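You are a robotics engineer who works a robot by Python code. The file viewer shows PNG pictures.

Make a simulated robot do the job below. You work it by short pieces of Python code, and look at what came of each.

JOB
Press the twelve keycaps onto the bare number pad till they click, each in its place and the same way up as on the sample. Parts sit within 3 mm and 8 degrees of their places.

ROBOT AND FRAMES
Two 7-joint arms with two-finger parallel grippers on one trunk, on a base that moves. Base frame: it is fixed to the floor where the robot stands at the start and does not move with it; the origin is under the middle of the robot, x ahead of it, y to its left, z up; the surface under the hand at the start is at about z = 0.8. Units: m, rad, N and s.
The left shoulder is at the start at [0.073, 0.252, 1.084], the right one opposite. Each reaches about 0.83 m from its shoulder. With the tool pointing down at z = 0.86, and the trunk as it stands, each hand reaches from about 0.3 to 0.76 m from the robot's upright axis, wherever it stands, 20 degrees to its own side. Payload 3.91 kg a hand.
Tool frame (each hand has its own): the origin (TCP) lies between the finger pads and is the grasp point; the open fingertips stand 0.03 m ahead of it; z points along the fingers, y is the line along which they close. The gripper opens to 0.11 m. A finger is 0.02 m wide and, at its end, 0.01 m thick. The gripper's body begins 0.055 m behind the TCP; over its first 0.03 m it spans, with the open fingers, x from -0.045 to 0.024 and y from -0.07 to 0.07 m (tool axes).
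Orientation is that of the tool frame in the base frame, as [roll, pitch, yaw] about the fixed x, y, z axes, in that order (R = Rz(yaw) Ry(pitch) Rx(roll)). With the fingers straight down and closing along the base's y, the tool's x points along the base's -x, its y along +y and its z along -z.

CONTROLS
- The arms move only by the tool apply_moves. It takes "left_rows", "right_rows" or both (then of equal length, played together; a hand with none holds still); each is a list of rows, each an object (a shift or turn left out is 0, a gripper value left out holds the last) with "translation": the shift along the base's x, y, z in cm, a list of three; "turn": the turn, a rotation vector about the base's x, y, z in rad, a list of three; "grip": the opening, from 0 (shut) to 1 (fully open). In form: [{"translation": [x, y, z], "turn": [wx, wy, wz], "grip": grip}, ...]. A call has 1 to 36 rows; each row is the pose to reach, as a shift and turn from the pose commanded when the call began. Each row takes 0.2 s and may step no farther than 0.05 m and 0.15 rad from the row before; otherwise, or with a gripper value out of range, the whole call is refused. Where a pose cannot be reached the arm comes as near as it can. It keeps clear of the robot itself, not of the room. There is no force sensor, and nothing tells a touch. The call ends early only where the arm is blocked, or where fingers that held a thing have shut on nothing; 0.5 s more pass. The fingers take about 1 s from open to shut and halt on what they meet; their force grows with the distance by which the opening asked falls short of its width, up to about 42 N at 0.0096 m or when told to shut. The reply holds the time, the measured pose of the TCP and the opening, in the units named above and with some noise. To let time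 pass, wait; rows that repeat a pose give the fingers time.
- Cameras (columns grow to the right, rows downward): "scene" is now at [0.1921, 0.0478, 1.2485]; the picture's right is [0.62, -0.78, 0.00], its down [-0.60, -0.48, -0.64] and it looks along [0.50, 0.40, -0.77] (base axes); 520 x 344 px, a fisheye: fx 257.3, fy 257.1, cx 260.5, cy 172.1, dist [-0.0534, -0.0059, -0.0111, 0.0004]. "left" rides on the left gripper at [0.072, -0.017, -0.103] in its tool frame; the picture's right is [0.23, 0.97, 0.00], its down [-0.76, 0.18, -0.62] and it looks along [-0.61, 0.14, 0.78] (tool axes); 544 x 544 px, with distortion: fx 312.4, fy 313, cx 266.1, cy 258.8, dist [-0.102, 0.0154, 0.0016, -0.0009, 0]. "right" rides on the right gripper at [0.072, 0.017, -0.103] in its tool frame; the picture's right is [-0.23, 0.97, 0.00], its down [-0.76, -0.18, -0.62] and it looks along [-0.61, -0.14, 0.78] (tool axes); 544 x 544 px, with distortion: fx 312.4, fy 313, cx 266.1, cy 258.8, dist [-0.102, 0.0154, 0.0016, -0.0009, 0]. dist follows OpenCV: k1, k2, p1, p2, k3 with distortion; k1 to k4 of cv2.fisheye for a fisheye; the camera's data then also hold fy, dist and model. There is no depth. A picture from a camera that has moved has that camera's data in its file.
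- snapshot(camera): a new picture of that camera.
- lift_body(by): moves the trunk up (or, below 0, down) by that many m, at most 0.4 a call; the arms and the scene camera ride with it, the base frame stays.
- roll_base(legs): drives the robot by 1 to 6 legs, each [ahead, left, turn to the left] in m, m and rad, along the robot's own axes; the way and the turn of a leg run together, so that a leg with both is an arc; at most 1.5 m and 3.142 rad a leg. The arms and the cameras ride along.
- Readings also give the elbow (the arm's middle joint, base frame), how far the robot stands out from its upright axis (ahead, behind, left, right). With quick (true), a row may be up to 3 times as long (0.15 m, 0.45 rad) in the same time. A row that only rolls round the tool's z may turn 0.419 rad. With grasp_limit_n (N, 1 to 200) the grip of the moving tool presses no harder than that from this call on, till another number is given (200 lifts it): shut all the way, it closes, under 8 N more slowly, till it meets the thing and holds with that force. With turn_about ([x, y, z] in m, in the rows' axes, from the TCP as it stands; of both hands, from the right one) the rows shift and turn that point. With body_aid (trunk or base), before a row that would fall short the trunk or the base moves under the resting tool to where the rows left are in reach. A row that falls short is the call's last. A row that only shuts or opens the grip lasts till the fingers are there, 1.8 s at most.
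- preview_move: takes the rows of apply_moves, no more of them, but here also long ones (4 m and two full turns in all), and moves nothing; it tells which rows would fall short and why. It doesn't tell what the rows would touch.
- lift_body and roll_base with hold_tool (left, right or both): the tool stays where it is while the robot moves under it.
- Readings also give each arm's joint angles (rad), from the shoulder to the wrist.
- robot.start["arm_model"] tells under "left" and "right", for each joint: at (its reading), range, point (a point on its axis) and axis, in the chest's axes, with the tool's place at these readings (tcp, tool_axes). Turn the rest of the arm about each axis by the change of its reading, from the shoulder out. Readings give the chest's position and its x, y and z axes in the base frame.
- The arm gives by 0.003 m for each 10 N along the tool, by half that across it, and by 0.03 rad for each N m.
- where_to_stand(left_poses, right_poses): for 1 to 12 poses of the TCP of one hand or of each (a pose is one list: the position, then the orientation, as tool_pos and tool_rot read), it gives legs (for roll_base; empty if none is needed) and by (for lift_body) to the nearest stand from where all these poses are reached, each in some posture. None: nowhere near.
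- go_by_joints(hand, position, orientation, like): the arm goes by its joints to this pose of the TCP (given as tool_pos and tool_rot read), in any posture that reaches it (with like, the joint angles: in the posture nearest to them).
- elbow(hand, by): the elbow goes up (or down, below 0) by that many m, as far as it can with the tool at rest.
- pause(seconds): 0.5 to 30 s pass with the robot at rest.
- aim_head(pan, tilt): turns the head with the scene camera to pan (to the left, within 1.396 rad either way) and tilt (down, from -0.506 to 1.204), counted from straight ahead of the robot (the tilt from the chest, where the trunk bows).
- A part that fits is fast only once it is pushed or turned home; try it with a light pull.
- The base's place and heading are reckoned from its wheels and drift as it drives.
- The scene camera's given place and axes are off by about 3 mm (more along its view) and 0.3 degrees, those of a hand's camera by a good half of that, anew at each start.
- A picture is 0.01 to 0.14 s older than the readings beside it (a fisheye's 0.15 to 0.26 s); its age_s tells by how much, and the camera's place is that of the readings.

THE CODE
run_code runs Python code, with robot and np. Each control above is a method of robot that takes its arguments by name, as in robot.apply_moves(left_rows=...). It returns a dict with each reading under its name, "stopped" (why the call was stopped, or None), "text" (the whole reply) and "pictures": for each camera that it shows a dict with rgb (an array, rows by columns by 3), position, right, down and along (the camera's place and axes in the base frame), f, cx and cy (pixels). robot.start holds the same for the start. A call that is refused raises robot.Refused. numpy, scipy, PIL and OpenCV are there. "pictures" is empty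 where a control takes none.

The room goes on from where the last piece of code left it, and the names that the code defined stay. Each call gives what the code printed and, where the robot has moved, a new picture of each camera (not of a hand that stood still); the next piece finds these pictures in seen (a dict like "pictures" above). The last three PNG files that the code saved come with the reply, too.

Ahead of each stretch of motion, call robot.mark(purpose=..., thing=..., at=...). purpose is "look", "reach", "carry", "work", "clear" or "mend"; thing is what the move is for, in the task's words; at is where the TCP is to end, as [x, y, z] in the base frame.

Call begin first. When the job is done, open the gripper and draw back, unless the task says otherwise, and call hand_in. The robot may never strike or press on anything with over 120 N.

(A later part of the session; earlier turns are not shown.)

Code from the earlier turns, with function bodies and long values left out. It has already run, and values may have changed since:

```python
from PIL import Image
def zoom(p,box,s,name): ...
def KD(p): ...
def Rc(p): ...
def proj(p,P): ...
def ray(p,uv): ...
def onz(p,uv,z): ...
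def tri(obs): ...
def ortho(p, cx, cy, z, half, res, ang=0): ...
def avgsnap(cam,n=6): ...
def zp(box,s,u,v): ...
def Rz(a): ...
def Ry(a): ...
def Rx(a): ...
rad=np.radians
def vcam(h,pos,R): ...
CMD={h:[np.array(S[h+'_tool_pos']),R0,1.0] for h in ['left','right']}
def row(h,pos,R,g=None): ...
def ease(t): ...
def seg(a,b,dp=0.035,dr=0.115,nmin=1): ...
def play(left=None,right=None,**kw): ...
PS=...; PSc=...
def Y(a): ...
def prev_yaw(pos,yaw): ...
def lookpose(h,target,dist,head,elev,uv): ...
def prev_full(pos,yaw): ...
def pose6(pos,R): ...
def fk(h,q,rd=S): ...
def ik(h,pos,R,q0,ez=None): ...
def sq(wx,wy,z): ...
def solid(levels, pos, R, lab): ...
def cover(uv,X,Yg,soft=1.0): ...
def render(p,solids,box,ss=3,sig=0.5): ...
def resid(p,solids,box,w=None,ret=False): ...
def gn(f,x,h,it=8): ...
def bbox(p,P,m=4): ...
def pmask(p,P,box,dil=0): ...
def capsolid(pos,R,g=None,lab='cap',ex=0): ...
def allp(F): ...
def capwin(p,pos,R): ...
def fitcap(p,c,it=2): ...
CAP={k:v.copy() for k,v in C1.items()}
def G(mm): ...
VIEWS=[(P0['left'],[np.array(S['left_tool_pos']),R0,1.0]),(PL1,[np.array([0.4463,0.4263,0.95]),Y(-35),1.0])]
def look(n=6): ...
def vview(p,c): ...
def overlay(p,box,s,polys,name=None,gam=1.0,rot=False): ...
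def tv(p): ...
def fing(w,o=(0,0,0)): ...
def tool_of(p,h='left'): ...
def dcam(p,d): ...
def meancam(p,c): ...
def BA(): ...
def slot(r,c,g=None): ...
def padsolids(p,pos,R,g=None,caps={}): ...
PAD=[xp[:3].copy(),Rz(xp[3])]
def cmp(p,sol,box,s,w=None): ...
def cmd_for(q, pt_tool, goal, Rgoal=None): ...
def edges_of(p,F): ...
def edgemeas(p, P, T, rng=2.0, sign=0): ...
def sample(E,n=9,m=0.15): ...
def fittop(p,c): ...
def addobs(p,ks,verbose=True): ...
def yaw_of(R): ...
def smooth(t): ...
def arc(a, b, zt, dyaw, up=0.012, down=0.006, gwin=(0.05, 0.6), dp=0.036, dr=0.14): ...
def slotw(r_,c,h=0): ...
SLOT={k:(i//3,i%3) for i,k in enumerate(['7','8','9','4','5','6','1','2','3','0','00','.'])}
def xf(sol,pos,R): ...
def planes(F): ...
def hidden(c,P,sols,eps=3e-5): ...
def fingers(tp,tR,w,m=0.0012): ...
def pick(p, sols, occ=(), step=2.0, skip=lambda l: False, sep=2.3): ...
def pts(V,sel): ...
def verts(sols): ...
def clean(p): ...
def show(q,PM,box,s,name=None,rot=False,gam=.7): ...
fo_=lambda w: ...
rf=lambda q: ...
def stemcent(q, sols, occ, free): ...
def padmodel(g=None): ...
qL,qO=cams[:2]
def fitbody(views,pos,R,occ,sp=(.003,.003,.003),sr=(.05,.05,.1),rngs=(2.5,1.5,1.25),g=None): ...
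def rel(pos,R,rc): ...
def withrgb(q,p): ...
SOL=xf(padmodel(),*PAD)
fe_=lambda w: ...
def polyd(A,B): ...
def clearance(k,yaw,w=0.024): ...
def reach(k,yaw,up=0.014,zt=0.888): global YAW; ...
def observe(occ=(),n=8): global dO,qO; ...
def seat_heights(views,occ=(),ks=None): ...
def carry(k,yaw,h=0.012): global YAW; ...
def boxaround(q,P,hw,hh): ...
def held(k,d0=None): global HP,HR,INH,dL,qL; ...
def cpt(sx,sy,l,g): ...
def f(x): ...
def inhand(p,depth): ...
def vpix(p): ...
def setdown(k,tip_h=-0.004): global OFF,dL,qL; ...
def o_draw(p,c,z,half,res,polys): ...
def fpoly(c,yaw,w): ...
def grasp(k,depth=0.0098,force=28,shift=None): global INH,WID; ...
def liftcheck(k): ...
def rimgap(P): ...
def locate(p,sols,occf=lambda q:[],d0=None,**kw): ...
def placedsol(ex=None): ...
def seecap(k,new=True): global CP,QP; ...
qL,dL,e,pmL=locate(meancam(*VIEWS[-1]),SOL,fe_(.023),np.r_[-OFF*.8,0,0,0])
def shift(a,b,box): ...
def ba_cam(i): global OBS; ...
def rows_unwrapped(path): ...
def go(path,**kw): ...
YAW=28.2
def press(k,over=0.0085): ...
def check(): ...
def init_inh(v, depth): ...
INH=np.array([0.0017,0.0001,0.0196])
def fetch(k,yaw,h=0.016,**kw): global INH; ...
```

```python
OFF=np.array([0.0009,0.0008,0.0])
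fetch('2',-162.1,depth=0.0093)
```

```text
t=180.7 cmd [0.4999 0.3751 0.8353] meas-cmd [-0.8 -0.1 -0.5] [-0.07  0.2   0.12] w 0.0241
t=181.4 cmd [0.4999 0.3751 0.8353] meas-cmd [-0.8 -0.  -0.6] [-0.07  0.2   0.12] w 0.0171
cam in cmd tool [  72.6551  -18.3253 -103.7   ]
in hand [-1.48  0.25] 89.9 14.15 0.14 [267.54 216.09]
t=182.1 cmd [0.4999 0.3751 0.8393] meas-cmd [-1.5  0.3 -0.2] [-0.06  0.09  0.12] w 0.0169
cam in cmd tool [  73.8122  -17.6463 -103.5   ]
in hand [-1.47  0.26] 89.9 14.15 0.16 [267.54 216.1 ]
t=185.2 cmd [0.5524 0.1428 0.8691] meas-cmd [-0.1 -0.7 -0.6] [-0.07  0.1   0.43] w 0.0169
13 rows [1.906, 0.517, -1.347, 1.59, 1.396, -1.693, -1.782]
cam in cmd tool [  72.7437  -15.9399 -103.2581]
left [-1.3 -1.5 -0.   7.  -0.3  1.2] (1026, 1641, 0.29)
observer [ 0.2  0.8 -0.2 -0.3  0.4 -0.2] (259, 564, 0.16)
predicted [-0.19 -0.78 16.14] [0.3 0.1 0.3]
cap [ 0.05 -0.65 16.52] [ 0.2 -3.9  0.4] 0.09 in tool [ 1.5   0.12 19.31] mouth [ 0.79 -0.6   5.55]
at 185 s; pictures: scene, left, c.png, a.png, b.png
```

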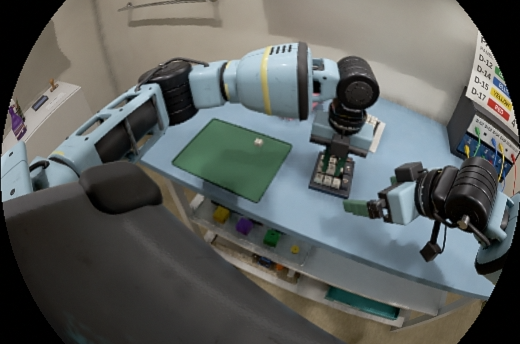

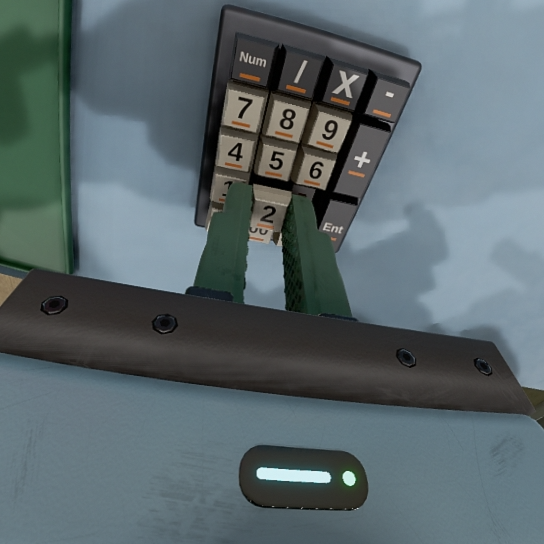

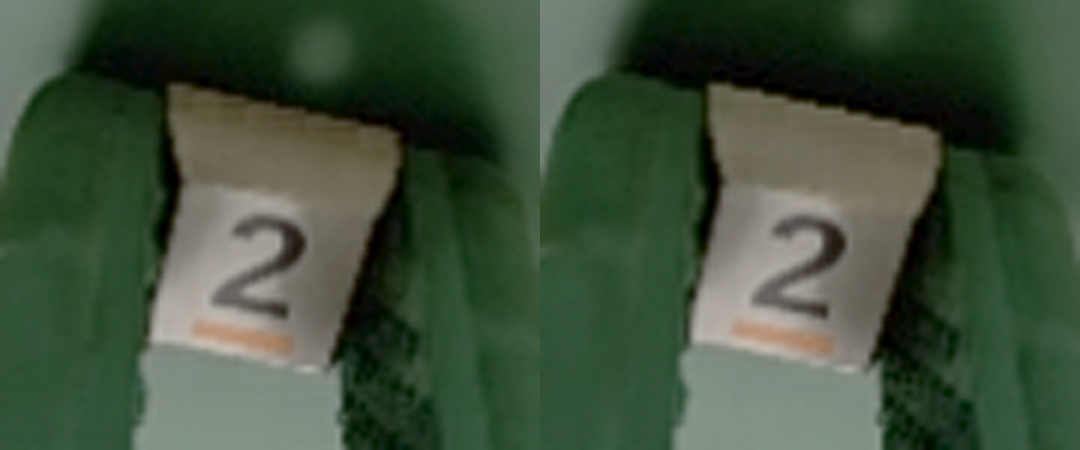

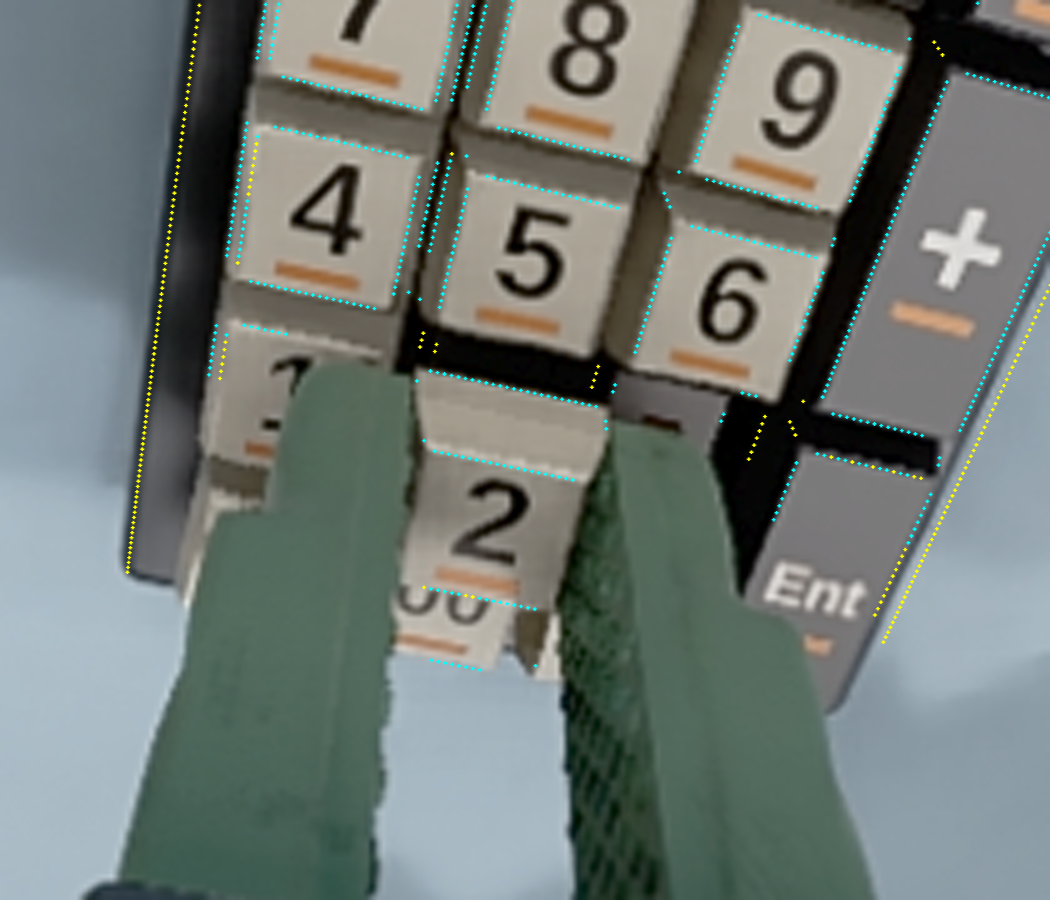

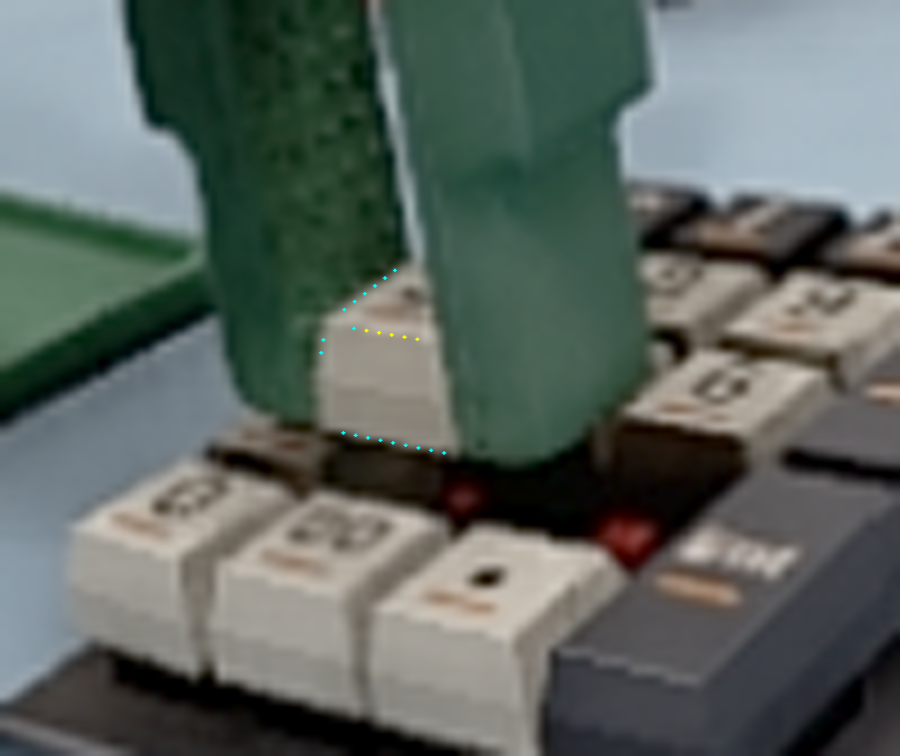

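```python
INH[0]+=0.0002
CAP['3']+=[0.0012,0,0,0]
if setdown('2',0.0006):
    press('2')
    reach('3',CAP['3'][3])
    check(); seecap('3')
```

```text
OFF [ 0.8406  1.6041 -0.1375]
t=186.3 cmd [0.5519 0.1433 0.8634] meas-cmd [-0.4 -1.3  0.2] [-0.    0.12 -0.02] w 0.0169
t=187.7 cmd [0.5519 0.1433 0.8683] meas-cmd [-1.6 -1.3  0.7] [-0.    0.12 -0.02] w 0.0231
cam in cmd tool [  72.7245  -16.741  -102.7956]
observer [ 0.1 -0.1  0.  -0.4  0.3 -0.1] (264, 568, 0.17)
2 [ 0.14 -0.22  0.74] [2.1 3.3 1.8] 0.13
tip (array([-1.81, -0.18,  5.16]), array([  0.3,  -0.2, 179.8])) (1111, 1693, 0.27)
t=189.5 cmd [0.5529 0.144  0.8546] meas-cmd [-0.5 -0.2  8. ] [-0.13 -0.28 -0.08] w 0.0
clearance 99
t=191.9 cmd [0.5451 0.3352 0.8541] meas-cmd [-0.6  0.5  0.2] [0.19 0.1  0.29] w 0.024
10 rows [1.852, 0.942, -1.323, 1.644, 1.422, -1.621, -2.272]
observer [-0.3 -0.6  0.1  0.5 -0.4 -0.3] (339, 629, 0.13)
00: h0.12 yaw1.5 | 6: h0.12 yaw0.1 | .: h0.16 yaw1.3 | 5: h0.02 yaw1.7 | 4: h0.07 yaw1.8 | 0: h0.1 yaw-4.1 | 7: h0.07 yaw-2.5 | 1: h0.01 yaw0.5 | 9: h0.18 yaw-1.4 | 8: h0.16 yaw-1.9 | 2: h0.06 yaw-1.1 | 
cam in cmd tool [  72.3556  -17.4632 -103.5166]
[   0.5456    0.3353    0.8156 -170.4806] 13.492602286670861 [   0.5458    0.335     0.8156 -170.4948] 14.968871347693613 0.1831620579426198
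tip-cap mm [-0.3 -0.3  9.5] dyaw -1.19
at 192 s; pictures: scene, left, b.png, a.png
```

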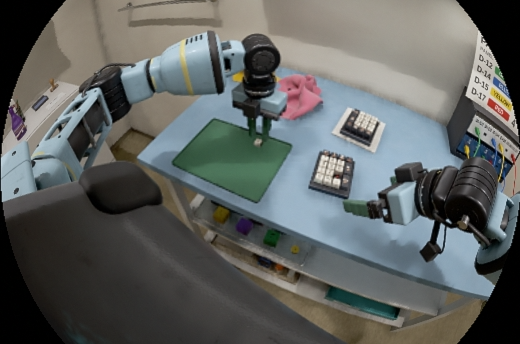

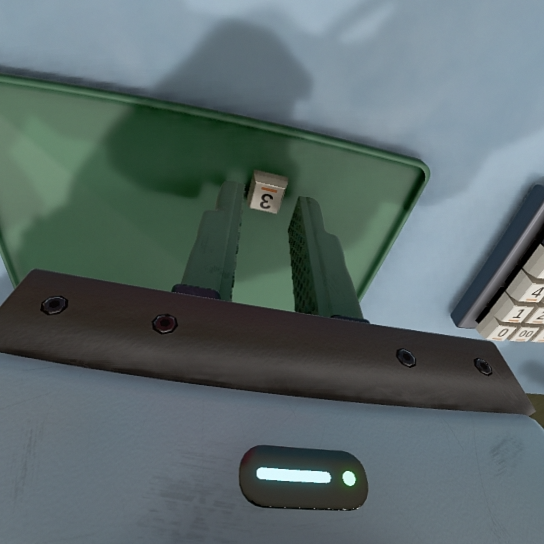

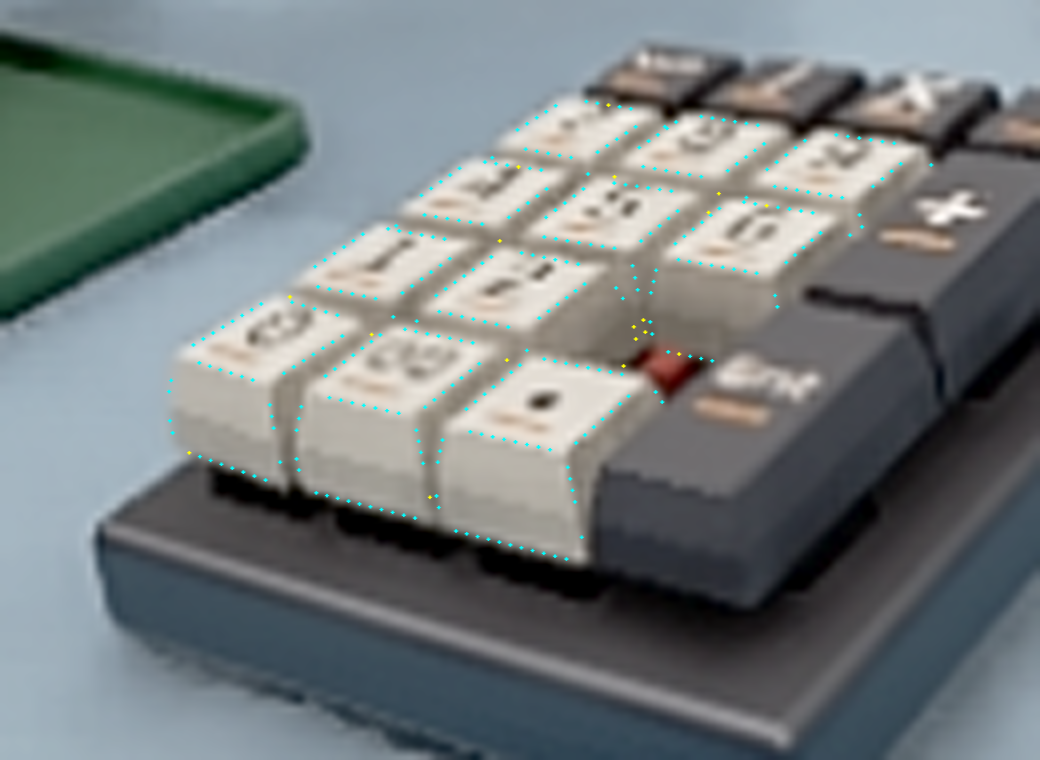

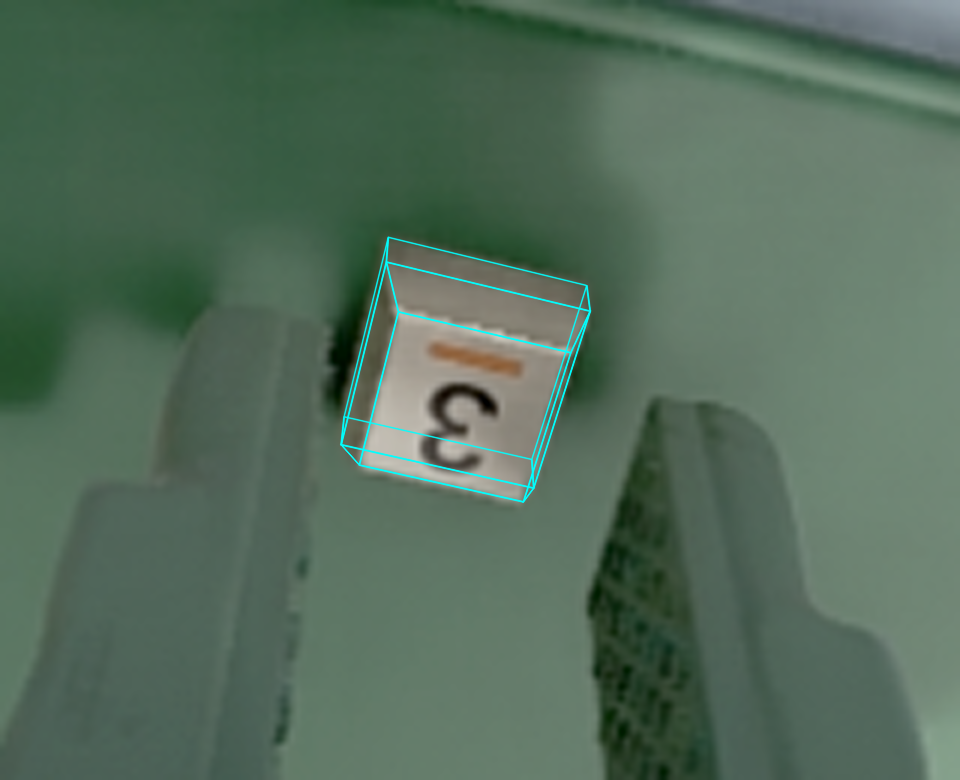

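```python
OFF=np.array([-0.0003,0.0012,0.0])
def grid(x,y,z): return np.array(np.meshgrid(np.linspace(*x,5),np.linspace(*y,7),np.linspace(*z,5))).reshape(3,-1).T
LB=np.vstack([grid((-.045,.024),(-.07,.07),(-.11,-.055)),grid((.06,.105),(-.04,0),(-.14,-.09)),grid((-.012,.012),(-.028,.028),(-.055,.03))])
RB=np.vstack([grid((-.045,.024),(-.075,.075),(-.11,-.055)),grid((-.013,.013),(.055,.075),(-.055,.03)),grid((-.013,.013),(-.075,-.055),(-.055,.03))])
RBw=CMD['right'][0]+CMD['right'][1].apply(RB)
pe=slotw(2,2,.022)-Y(17.9).apply([0,0,.02])
pth=arc([CMD['left'][0]-[0,0,.015],CMD['left'][1],G(8)],[pe,Y(17.9),G(8)],0.892,17.9-YAW,up=.018,down=.006)+[[pe-[0,0,.008],Y(17.9),G(8)]]
from scipy.spatial.distance import cdist
dm=min(cdist(w[0]+w[1].apply(LB),RBw).min() for w in pth); t=robot.preview_move(left_rows=rows_unwrapped(pth))['text']; print(dm,len(pth),t)
if dm>0.015 and t.startswith('every'): fetch('3',17.9,depth=0.0094)
```

```text
0.015548536007192882 27 every row is in reach
t=193.1 cmd [0.5454 0.3355 0.8352] meas-cmd [-0.7 -0.5 -0.4] [ 0.19  0.09 -0.24] w 0.024
t=193.7 cmd [0.5454 0.3355 0.8352] meas-cmd [-0.9 -0.8  0.1] [0.22 0.27 0.28] w 0.017
cam in cmd tool [  72.7058  -16.5557 -103.4   ]
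in hand [0.28 0.23] 90.0 14.11 0.15 [266.59 219.33]
t=194.4 cmd [0.5454 0.3355 0.8392] meas-cmd [-0.3 -1.5  1.4] [0.24 0.16 0.28] w 0.017
cam in cmd tool [  73.3956  -15.8316 -104.2   ]
in hand [0.29 0.25] 90.4 14.1 0.2 [266.64 219.36]
t=200.1 cmd [0.558  0.1248 0.8691] meas-cmd [ 0.3 -1.2 -0.6] [ 0.01  0.06 -0.05] w 0.017
26 rows [1.836, 0.445, -1.246, 1.543, 1.314, -1.761, 1.346]
cam in cmd tool [  72.1097  -17.3071 -103.0581]
left [-0.1 -0.4 -0.1 -6.7 -1.7 -2.1] (358, 724, 0.26)
observer [ 0.2  0.8 -0.4 -0.6  0.2 -0.1] (225, 536, 0.21)
predicted [-0.09 -0.19 15.94] [-0.4 -0.1 -0.1]
cap [-0.35 -0.22 16.28] [0.5 3.4 0.2] 0.15 in tool [-0.14  0.22 19.36] mouth [-1.01 -0.13  5.3 ]
at 200 s; pictures: scene, left, c.png, a.png, b.png
```

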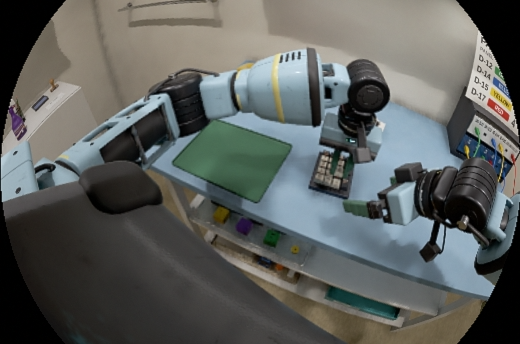

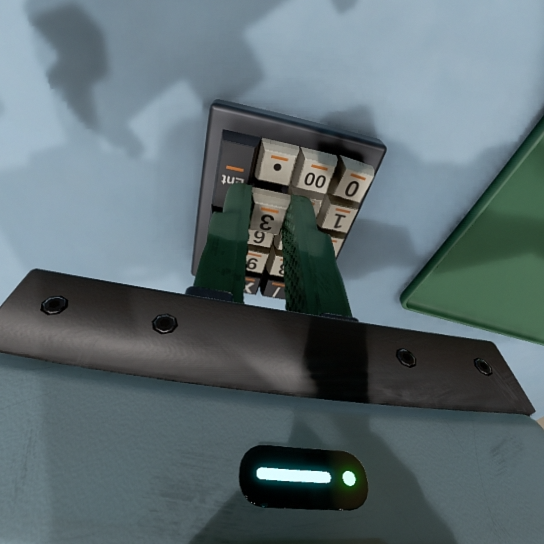

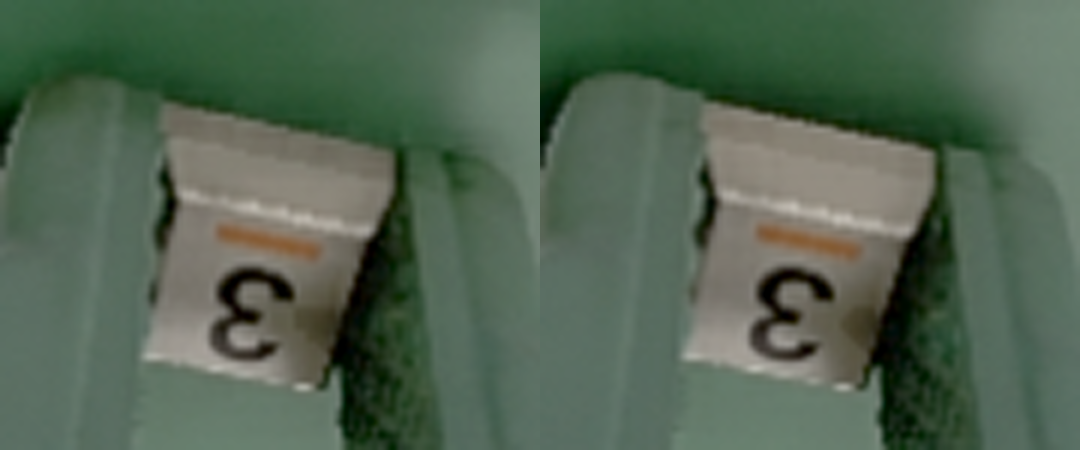

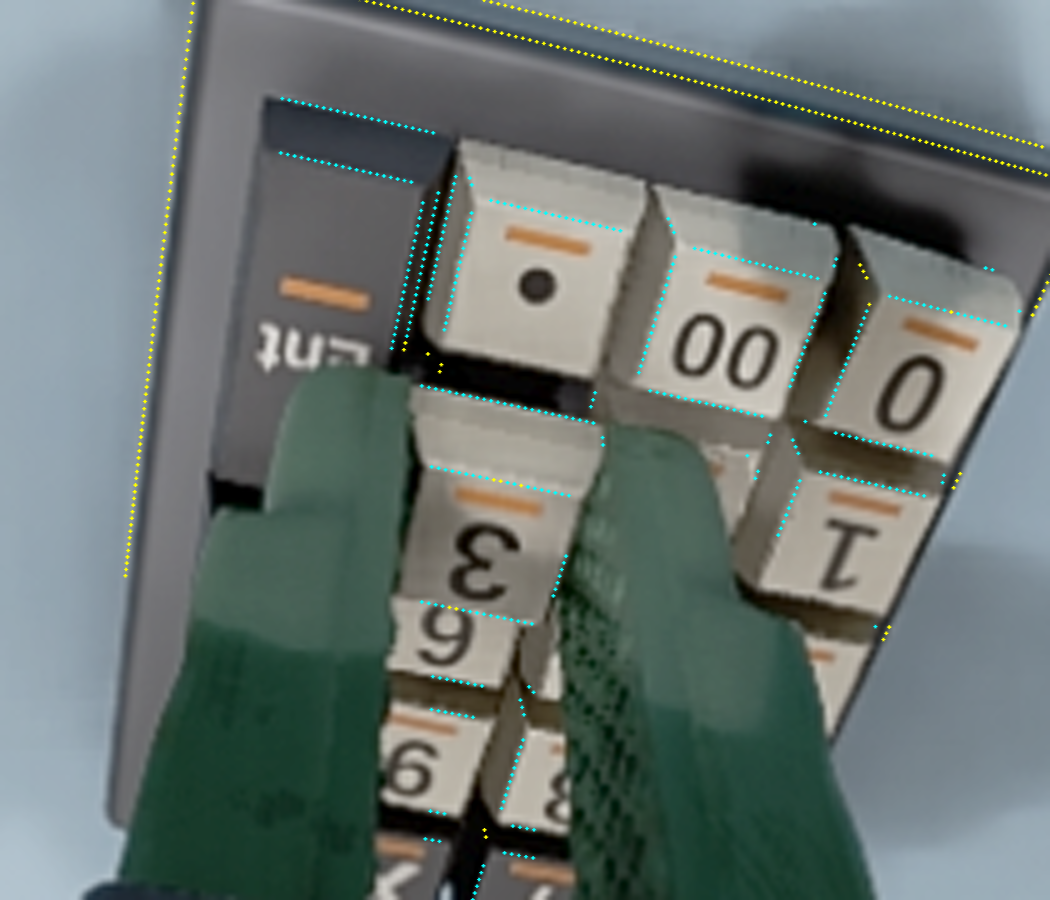

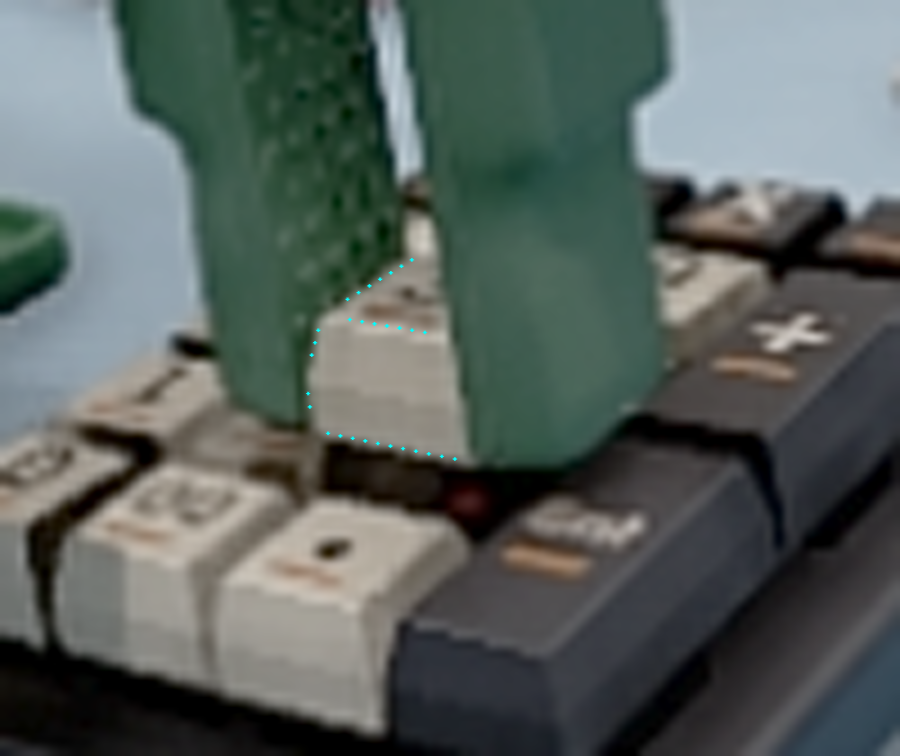

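```python
INH[0]+=0.0001
if setdown('3',0.0008):
    press('3')
    cp,Rn,g=CMD['left']; end=cp+PAD[1].apply([0.025,0.022,0.085])
    robot.mark(purpose='clear',thing='the number pad',at=list(end))
    go([[cp+[0,0,.008],Rn,0],[cp+[0,0,.02],Rn,0],[cp+PAD[1].apply([.006,.007,.04]),Rn,.3],[cp+PAD[1].apply([.015,.015,.062]),Rn,.7],[cp+PAD[1].apply([.022,.02,.078]),Rn,1],[end,Rn,1]],grasp_limit_n=200)
    check()
    look(12); qL,dL,e,pmL=locate(meancam(*VIEWS[-1]),SOL,fe_(.11),dL); print(e); tp,tR=tool_of(qL)
    pm=seat_heights([qL,qO],fingers(tp,tR,.11),list(SLOT))
    for k in SLOT:
        c,w,e=fittop(qL,np.r_[slotw(*SLOT[k],.006),17.9]); print(k,(PAD[1].inv().apply(c[:3]-slotw(*SLOT[k],.006))*1e3).round(2)[:2],round(c[3]-17.9,1),round(w,2),round(e,2))
    cc=slotw(1,1.5,.006)
    Image.fromarray(np.hstack([ortho(qL,*cc,0.065,0.0002,rad(17.9)),ortho(PS,0.775,0.157,0.834,0.065,0.0002,rad(185))])).save('a.png')
```

```text
OFF [-0.271   1.4055  0.0602]
t=200.9 cmd [0.5584 0.1252 0.8638] meas-cmd [ 0.2 -1.1 -0.8] [ 0.01  0.06 -0.05] w 0.017
t=202.2 cmd [0.5584 0.1252 0.8685] meas-cmd [ 0.4 -0.4  0.4] [ 0.01  0.06 -0.05] w 0.0234
cam in cmd tool [  72.0378  -16.2248 -102.0979]
observer [ 0.  -0.2  0.1  0.2 -0.   0.3] (227, 540, 0.2)
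3 [-0.22  0.33  1.14] [-0.9 -1.6 -1.5] 0.12
tip (array([0.  , 0.12, 4.51]), array([-0.4, -0.1, -0.2])) (439, 787, 0.25)
t=204.1 cmd [0.5577 0.1251 0.8548] meas-cmd [-0.9  0.1  8.3] [-0.16 -0.35  0.01] w 0.0001
t=205.8 cmd [0.5747 0.1537 0.9398] meas-cmd [-0.6 -0.2  0.8] [-0.07 -0.26 -0.22] w 0.1092
observer [-0.2 -0.4  0.3  0.7 -0.2  0.1] (369, 650, 0.14)
00: h0.15 yaw1.3 | 6: h0.13 yaw0.5 | .: h0.15 yaw1.1 | 5: h0.11 yaw1.4 | 4: h0.16 yaw-1.5 | 0: h0.09 yaw-4.1 | 7: h0.03 yaw-1.8 | 1: h-0.04 yaw-1.8 | 9: h0.17 yaw-2.4 | 8: h0.15 yaw0.9 | 2: h0.05 yaw2.9 | 3: h0.05 yaw-1.9 | 
cam in cmd tool [  73.145   -16.1884 -102.9   ]
(581, 807, 0.12)
7 [ 0.03 -0.1   0.06] [ 0.2 -0.9 -0.6] 0.06
8 [-0.04 -0.09  0.19] [ 0.3 -1.4  0.2] 0.06
9 [0.02 0.01 0.19] [-0.1 -1.8 -1.7] 0.09
4 [-0.04 -0.04  0.17] [ 0.1 -1.   0.8] 0.06
5 [ 0.01 -0.06  0.14] [ 0.2 -0.2  1. ] 0.08
6 [ 0.03 -0.01  0.17] [-0.3 -1.2 -0.2] 0.09
1 [-0.06 -0.11  0.04] [ 0.2 -0.7 -0.4] 0.05
2 [-0.11 -0.12  0.14] [-0.2 -1.3  1.7] 0.1
3 [-0.02  0.02  0.05] [ 0.5 -0.4 -1.3] 0.13
0 [-0.02  0.03  0.09] [ 0.  -0.1 -3.9] 0.09
00 [-0.07 -0.1   0.21] [-1.  -0.5 -0.1] 0.13
. [0.02 0.06 0.12] [ 0.5 -0.1  0.6] 0.13
7 [0.06 0.04] -0.1 14.78 0.12
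8 [0.04 0.07] 0.6 14.82 0.17
9 [ 0.11 -0.03] -1.8 14.87 0.13
4 [0.02 0.09] 1.2 14.76 0.11
5 [0.06 0.06] 1.4 14.76 0.16
6 [ 0.1  -0.15] -0.0 14.89 0.17
1 [0.07 0.04] -0.7 14.87 0.1
2 [0.06 0.08] 1.5 14.96 0.12
3 [ 0.1  -0.31] -0.5 15.1 0.32
0 [0.14 0.16] -3.8 14.83 0.1
00 [0.15 0.12] -0.4 14.91 0.16
. [ 0.23 -0.46] 0.8 15.28 0.34
at 206 s; pictures: scene, left, b.png, a.png
```

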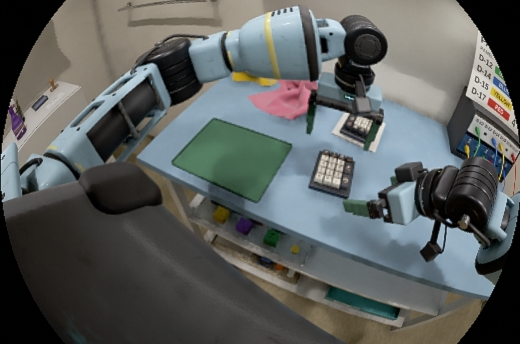

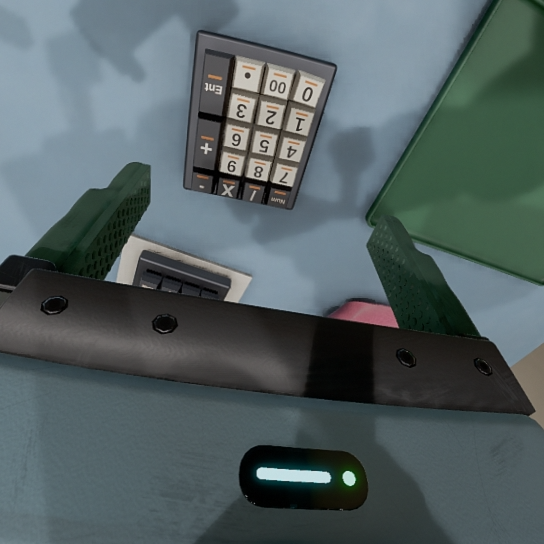

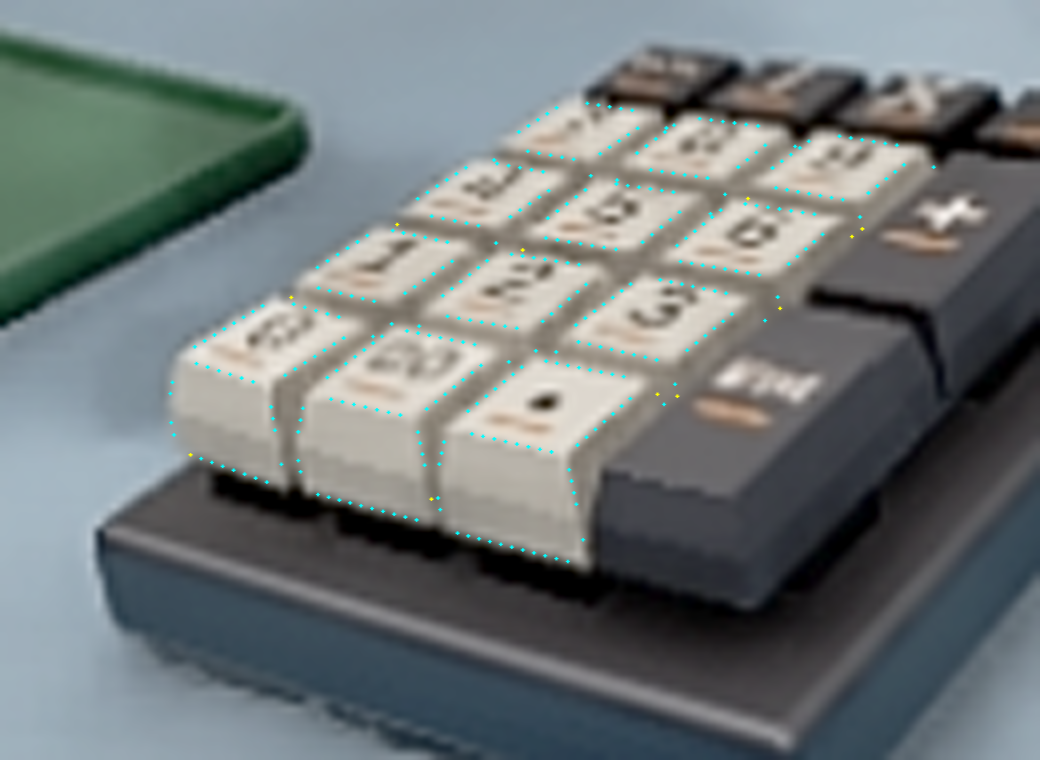

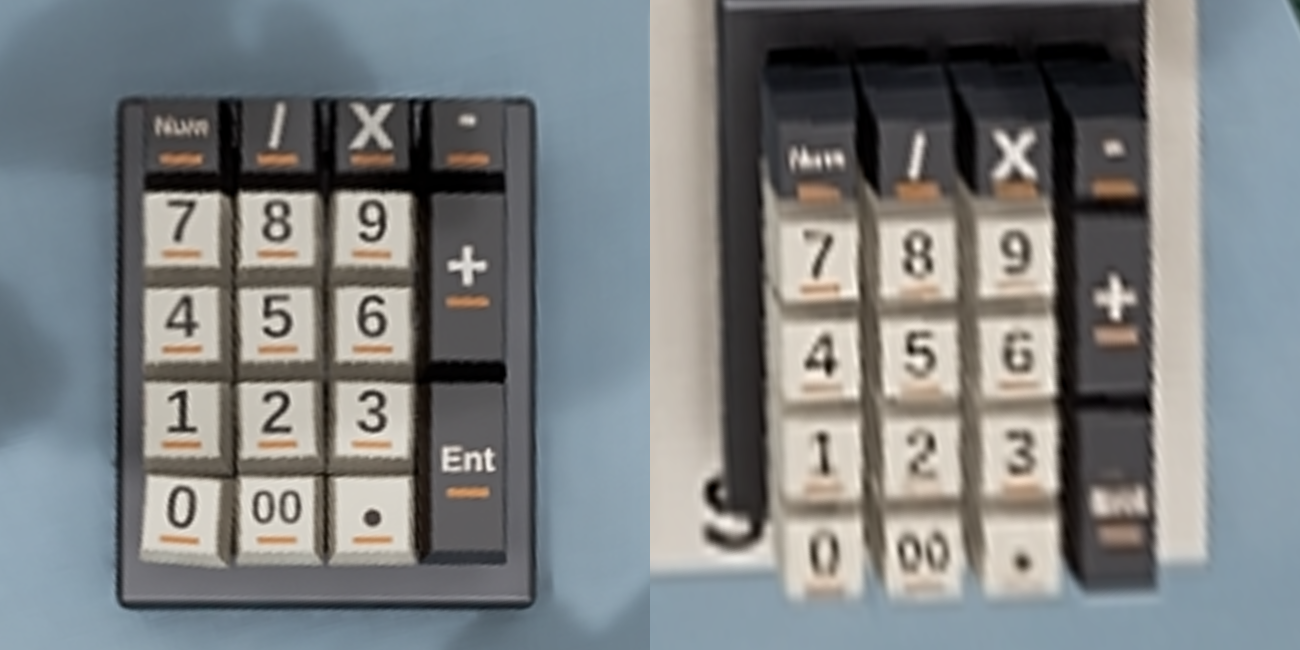

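```python
cp,Rn,g=CMD['left']; end=cp+[-0.04,0.07,0.06]
robot.mark(purpose='clear',thing='the number pad',at=list(end))
go(seg(CMD['left'],[end,Rn,1.0],nmin=4))
check()
Pe=avgsnap('scene',6)
Image.fromarray(np.vstack([overlay(p_,(150,50,420,220),3,[]) for p_ in(PSc,Pe)])).save('a.png')
```

```text
t=207.1 cmd [0.5347 0.2237 0.9998] meas-cmd [-1.  -0.9 -0.4] [-0.07 -0.26 -0.22] w 0.1092
observer [ 0.1 -0.3 -0.2  0.1 -0.2 -0.2] (375, 662, 0.13)
00: h0.14 yaw0.9 | 6: h0.15 yaw-0.5 | .: h0.15 yaw1.2 | 5: h0.03 yaw2.7 | 4: h0.14 yaw-0.4 | 0: h0.07 yaw-3.5 | 7: h0.11 yaw-0.9 | 1: h0.0 yaw1.9 | 9: h0.17 yaw-1.8 | 8: h0.19 yaw-1.2 | 2: h0.09 yaw2.6 | 3: h0.08 yaw-1.0 |
at 207 s; pictures: scene, left, b.png, a.png
```

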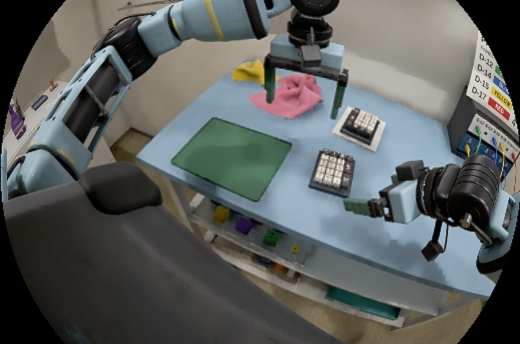

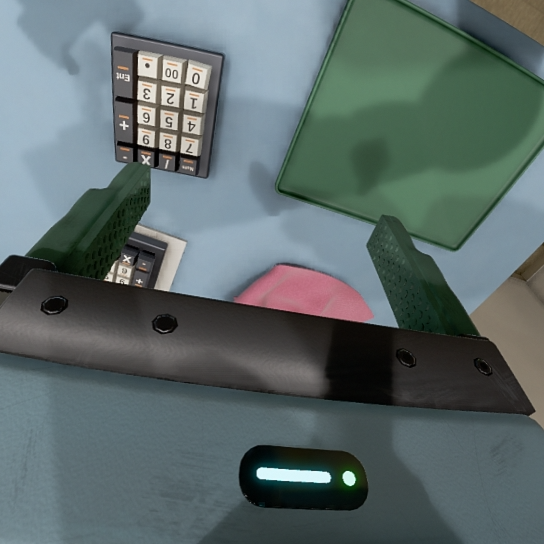

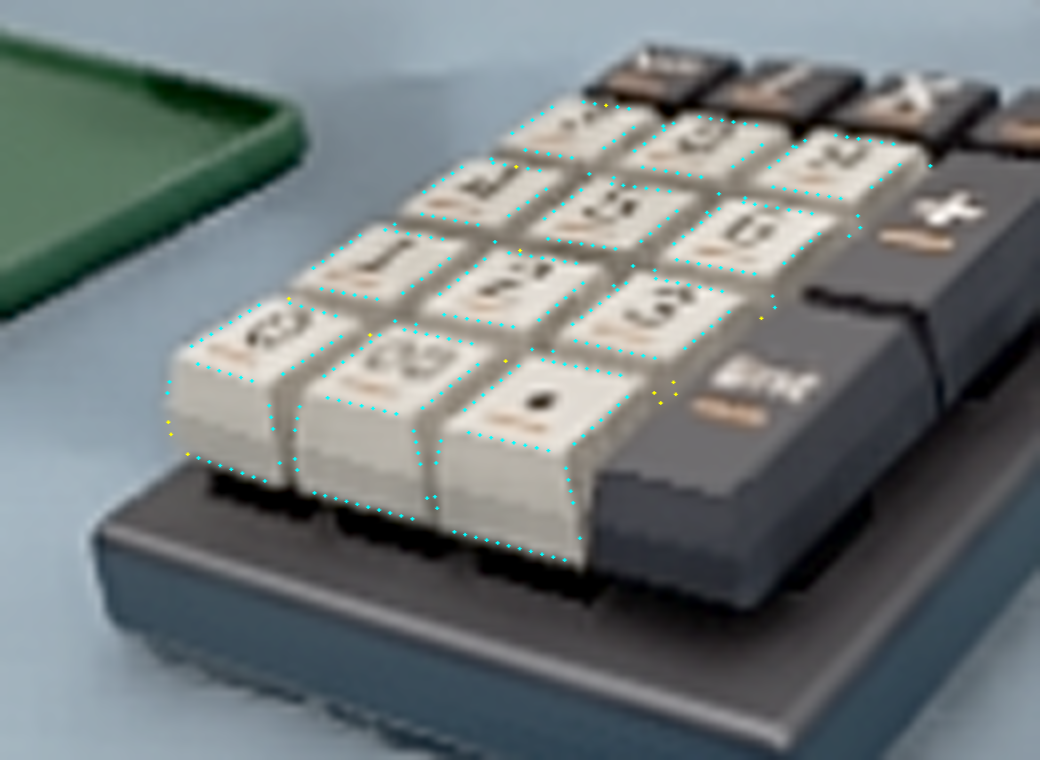

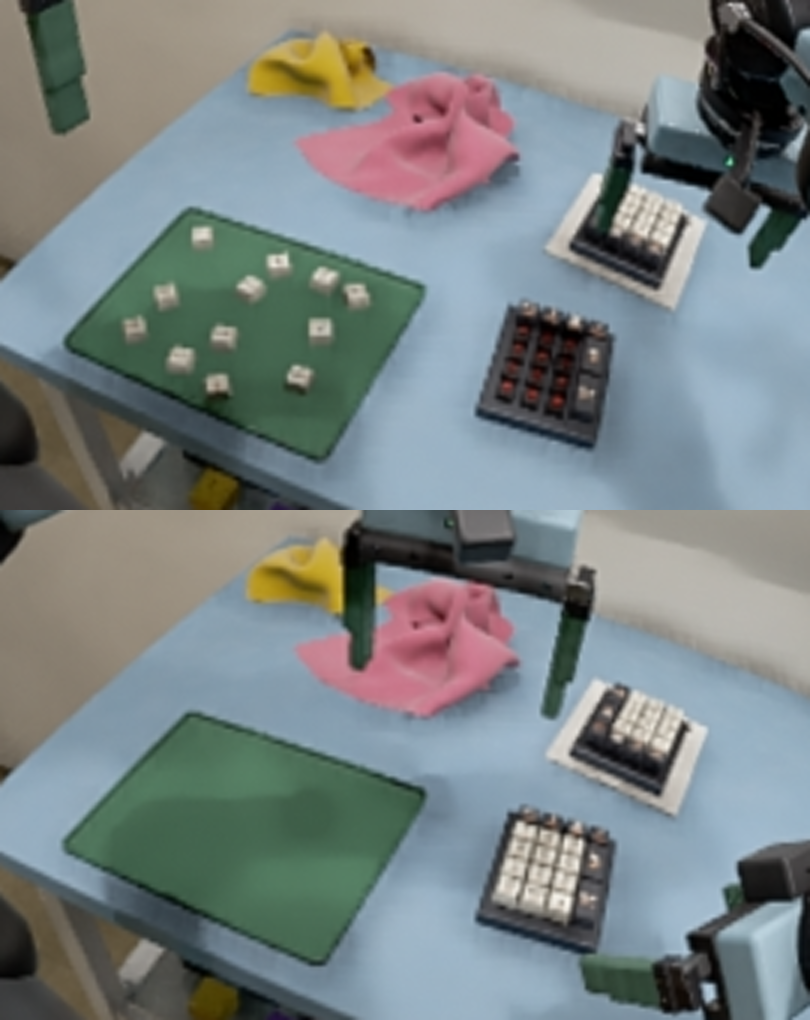

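Request:
hand_in()

```text
Handed in.
```

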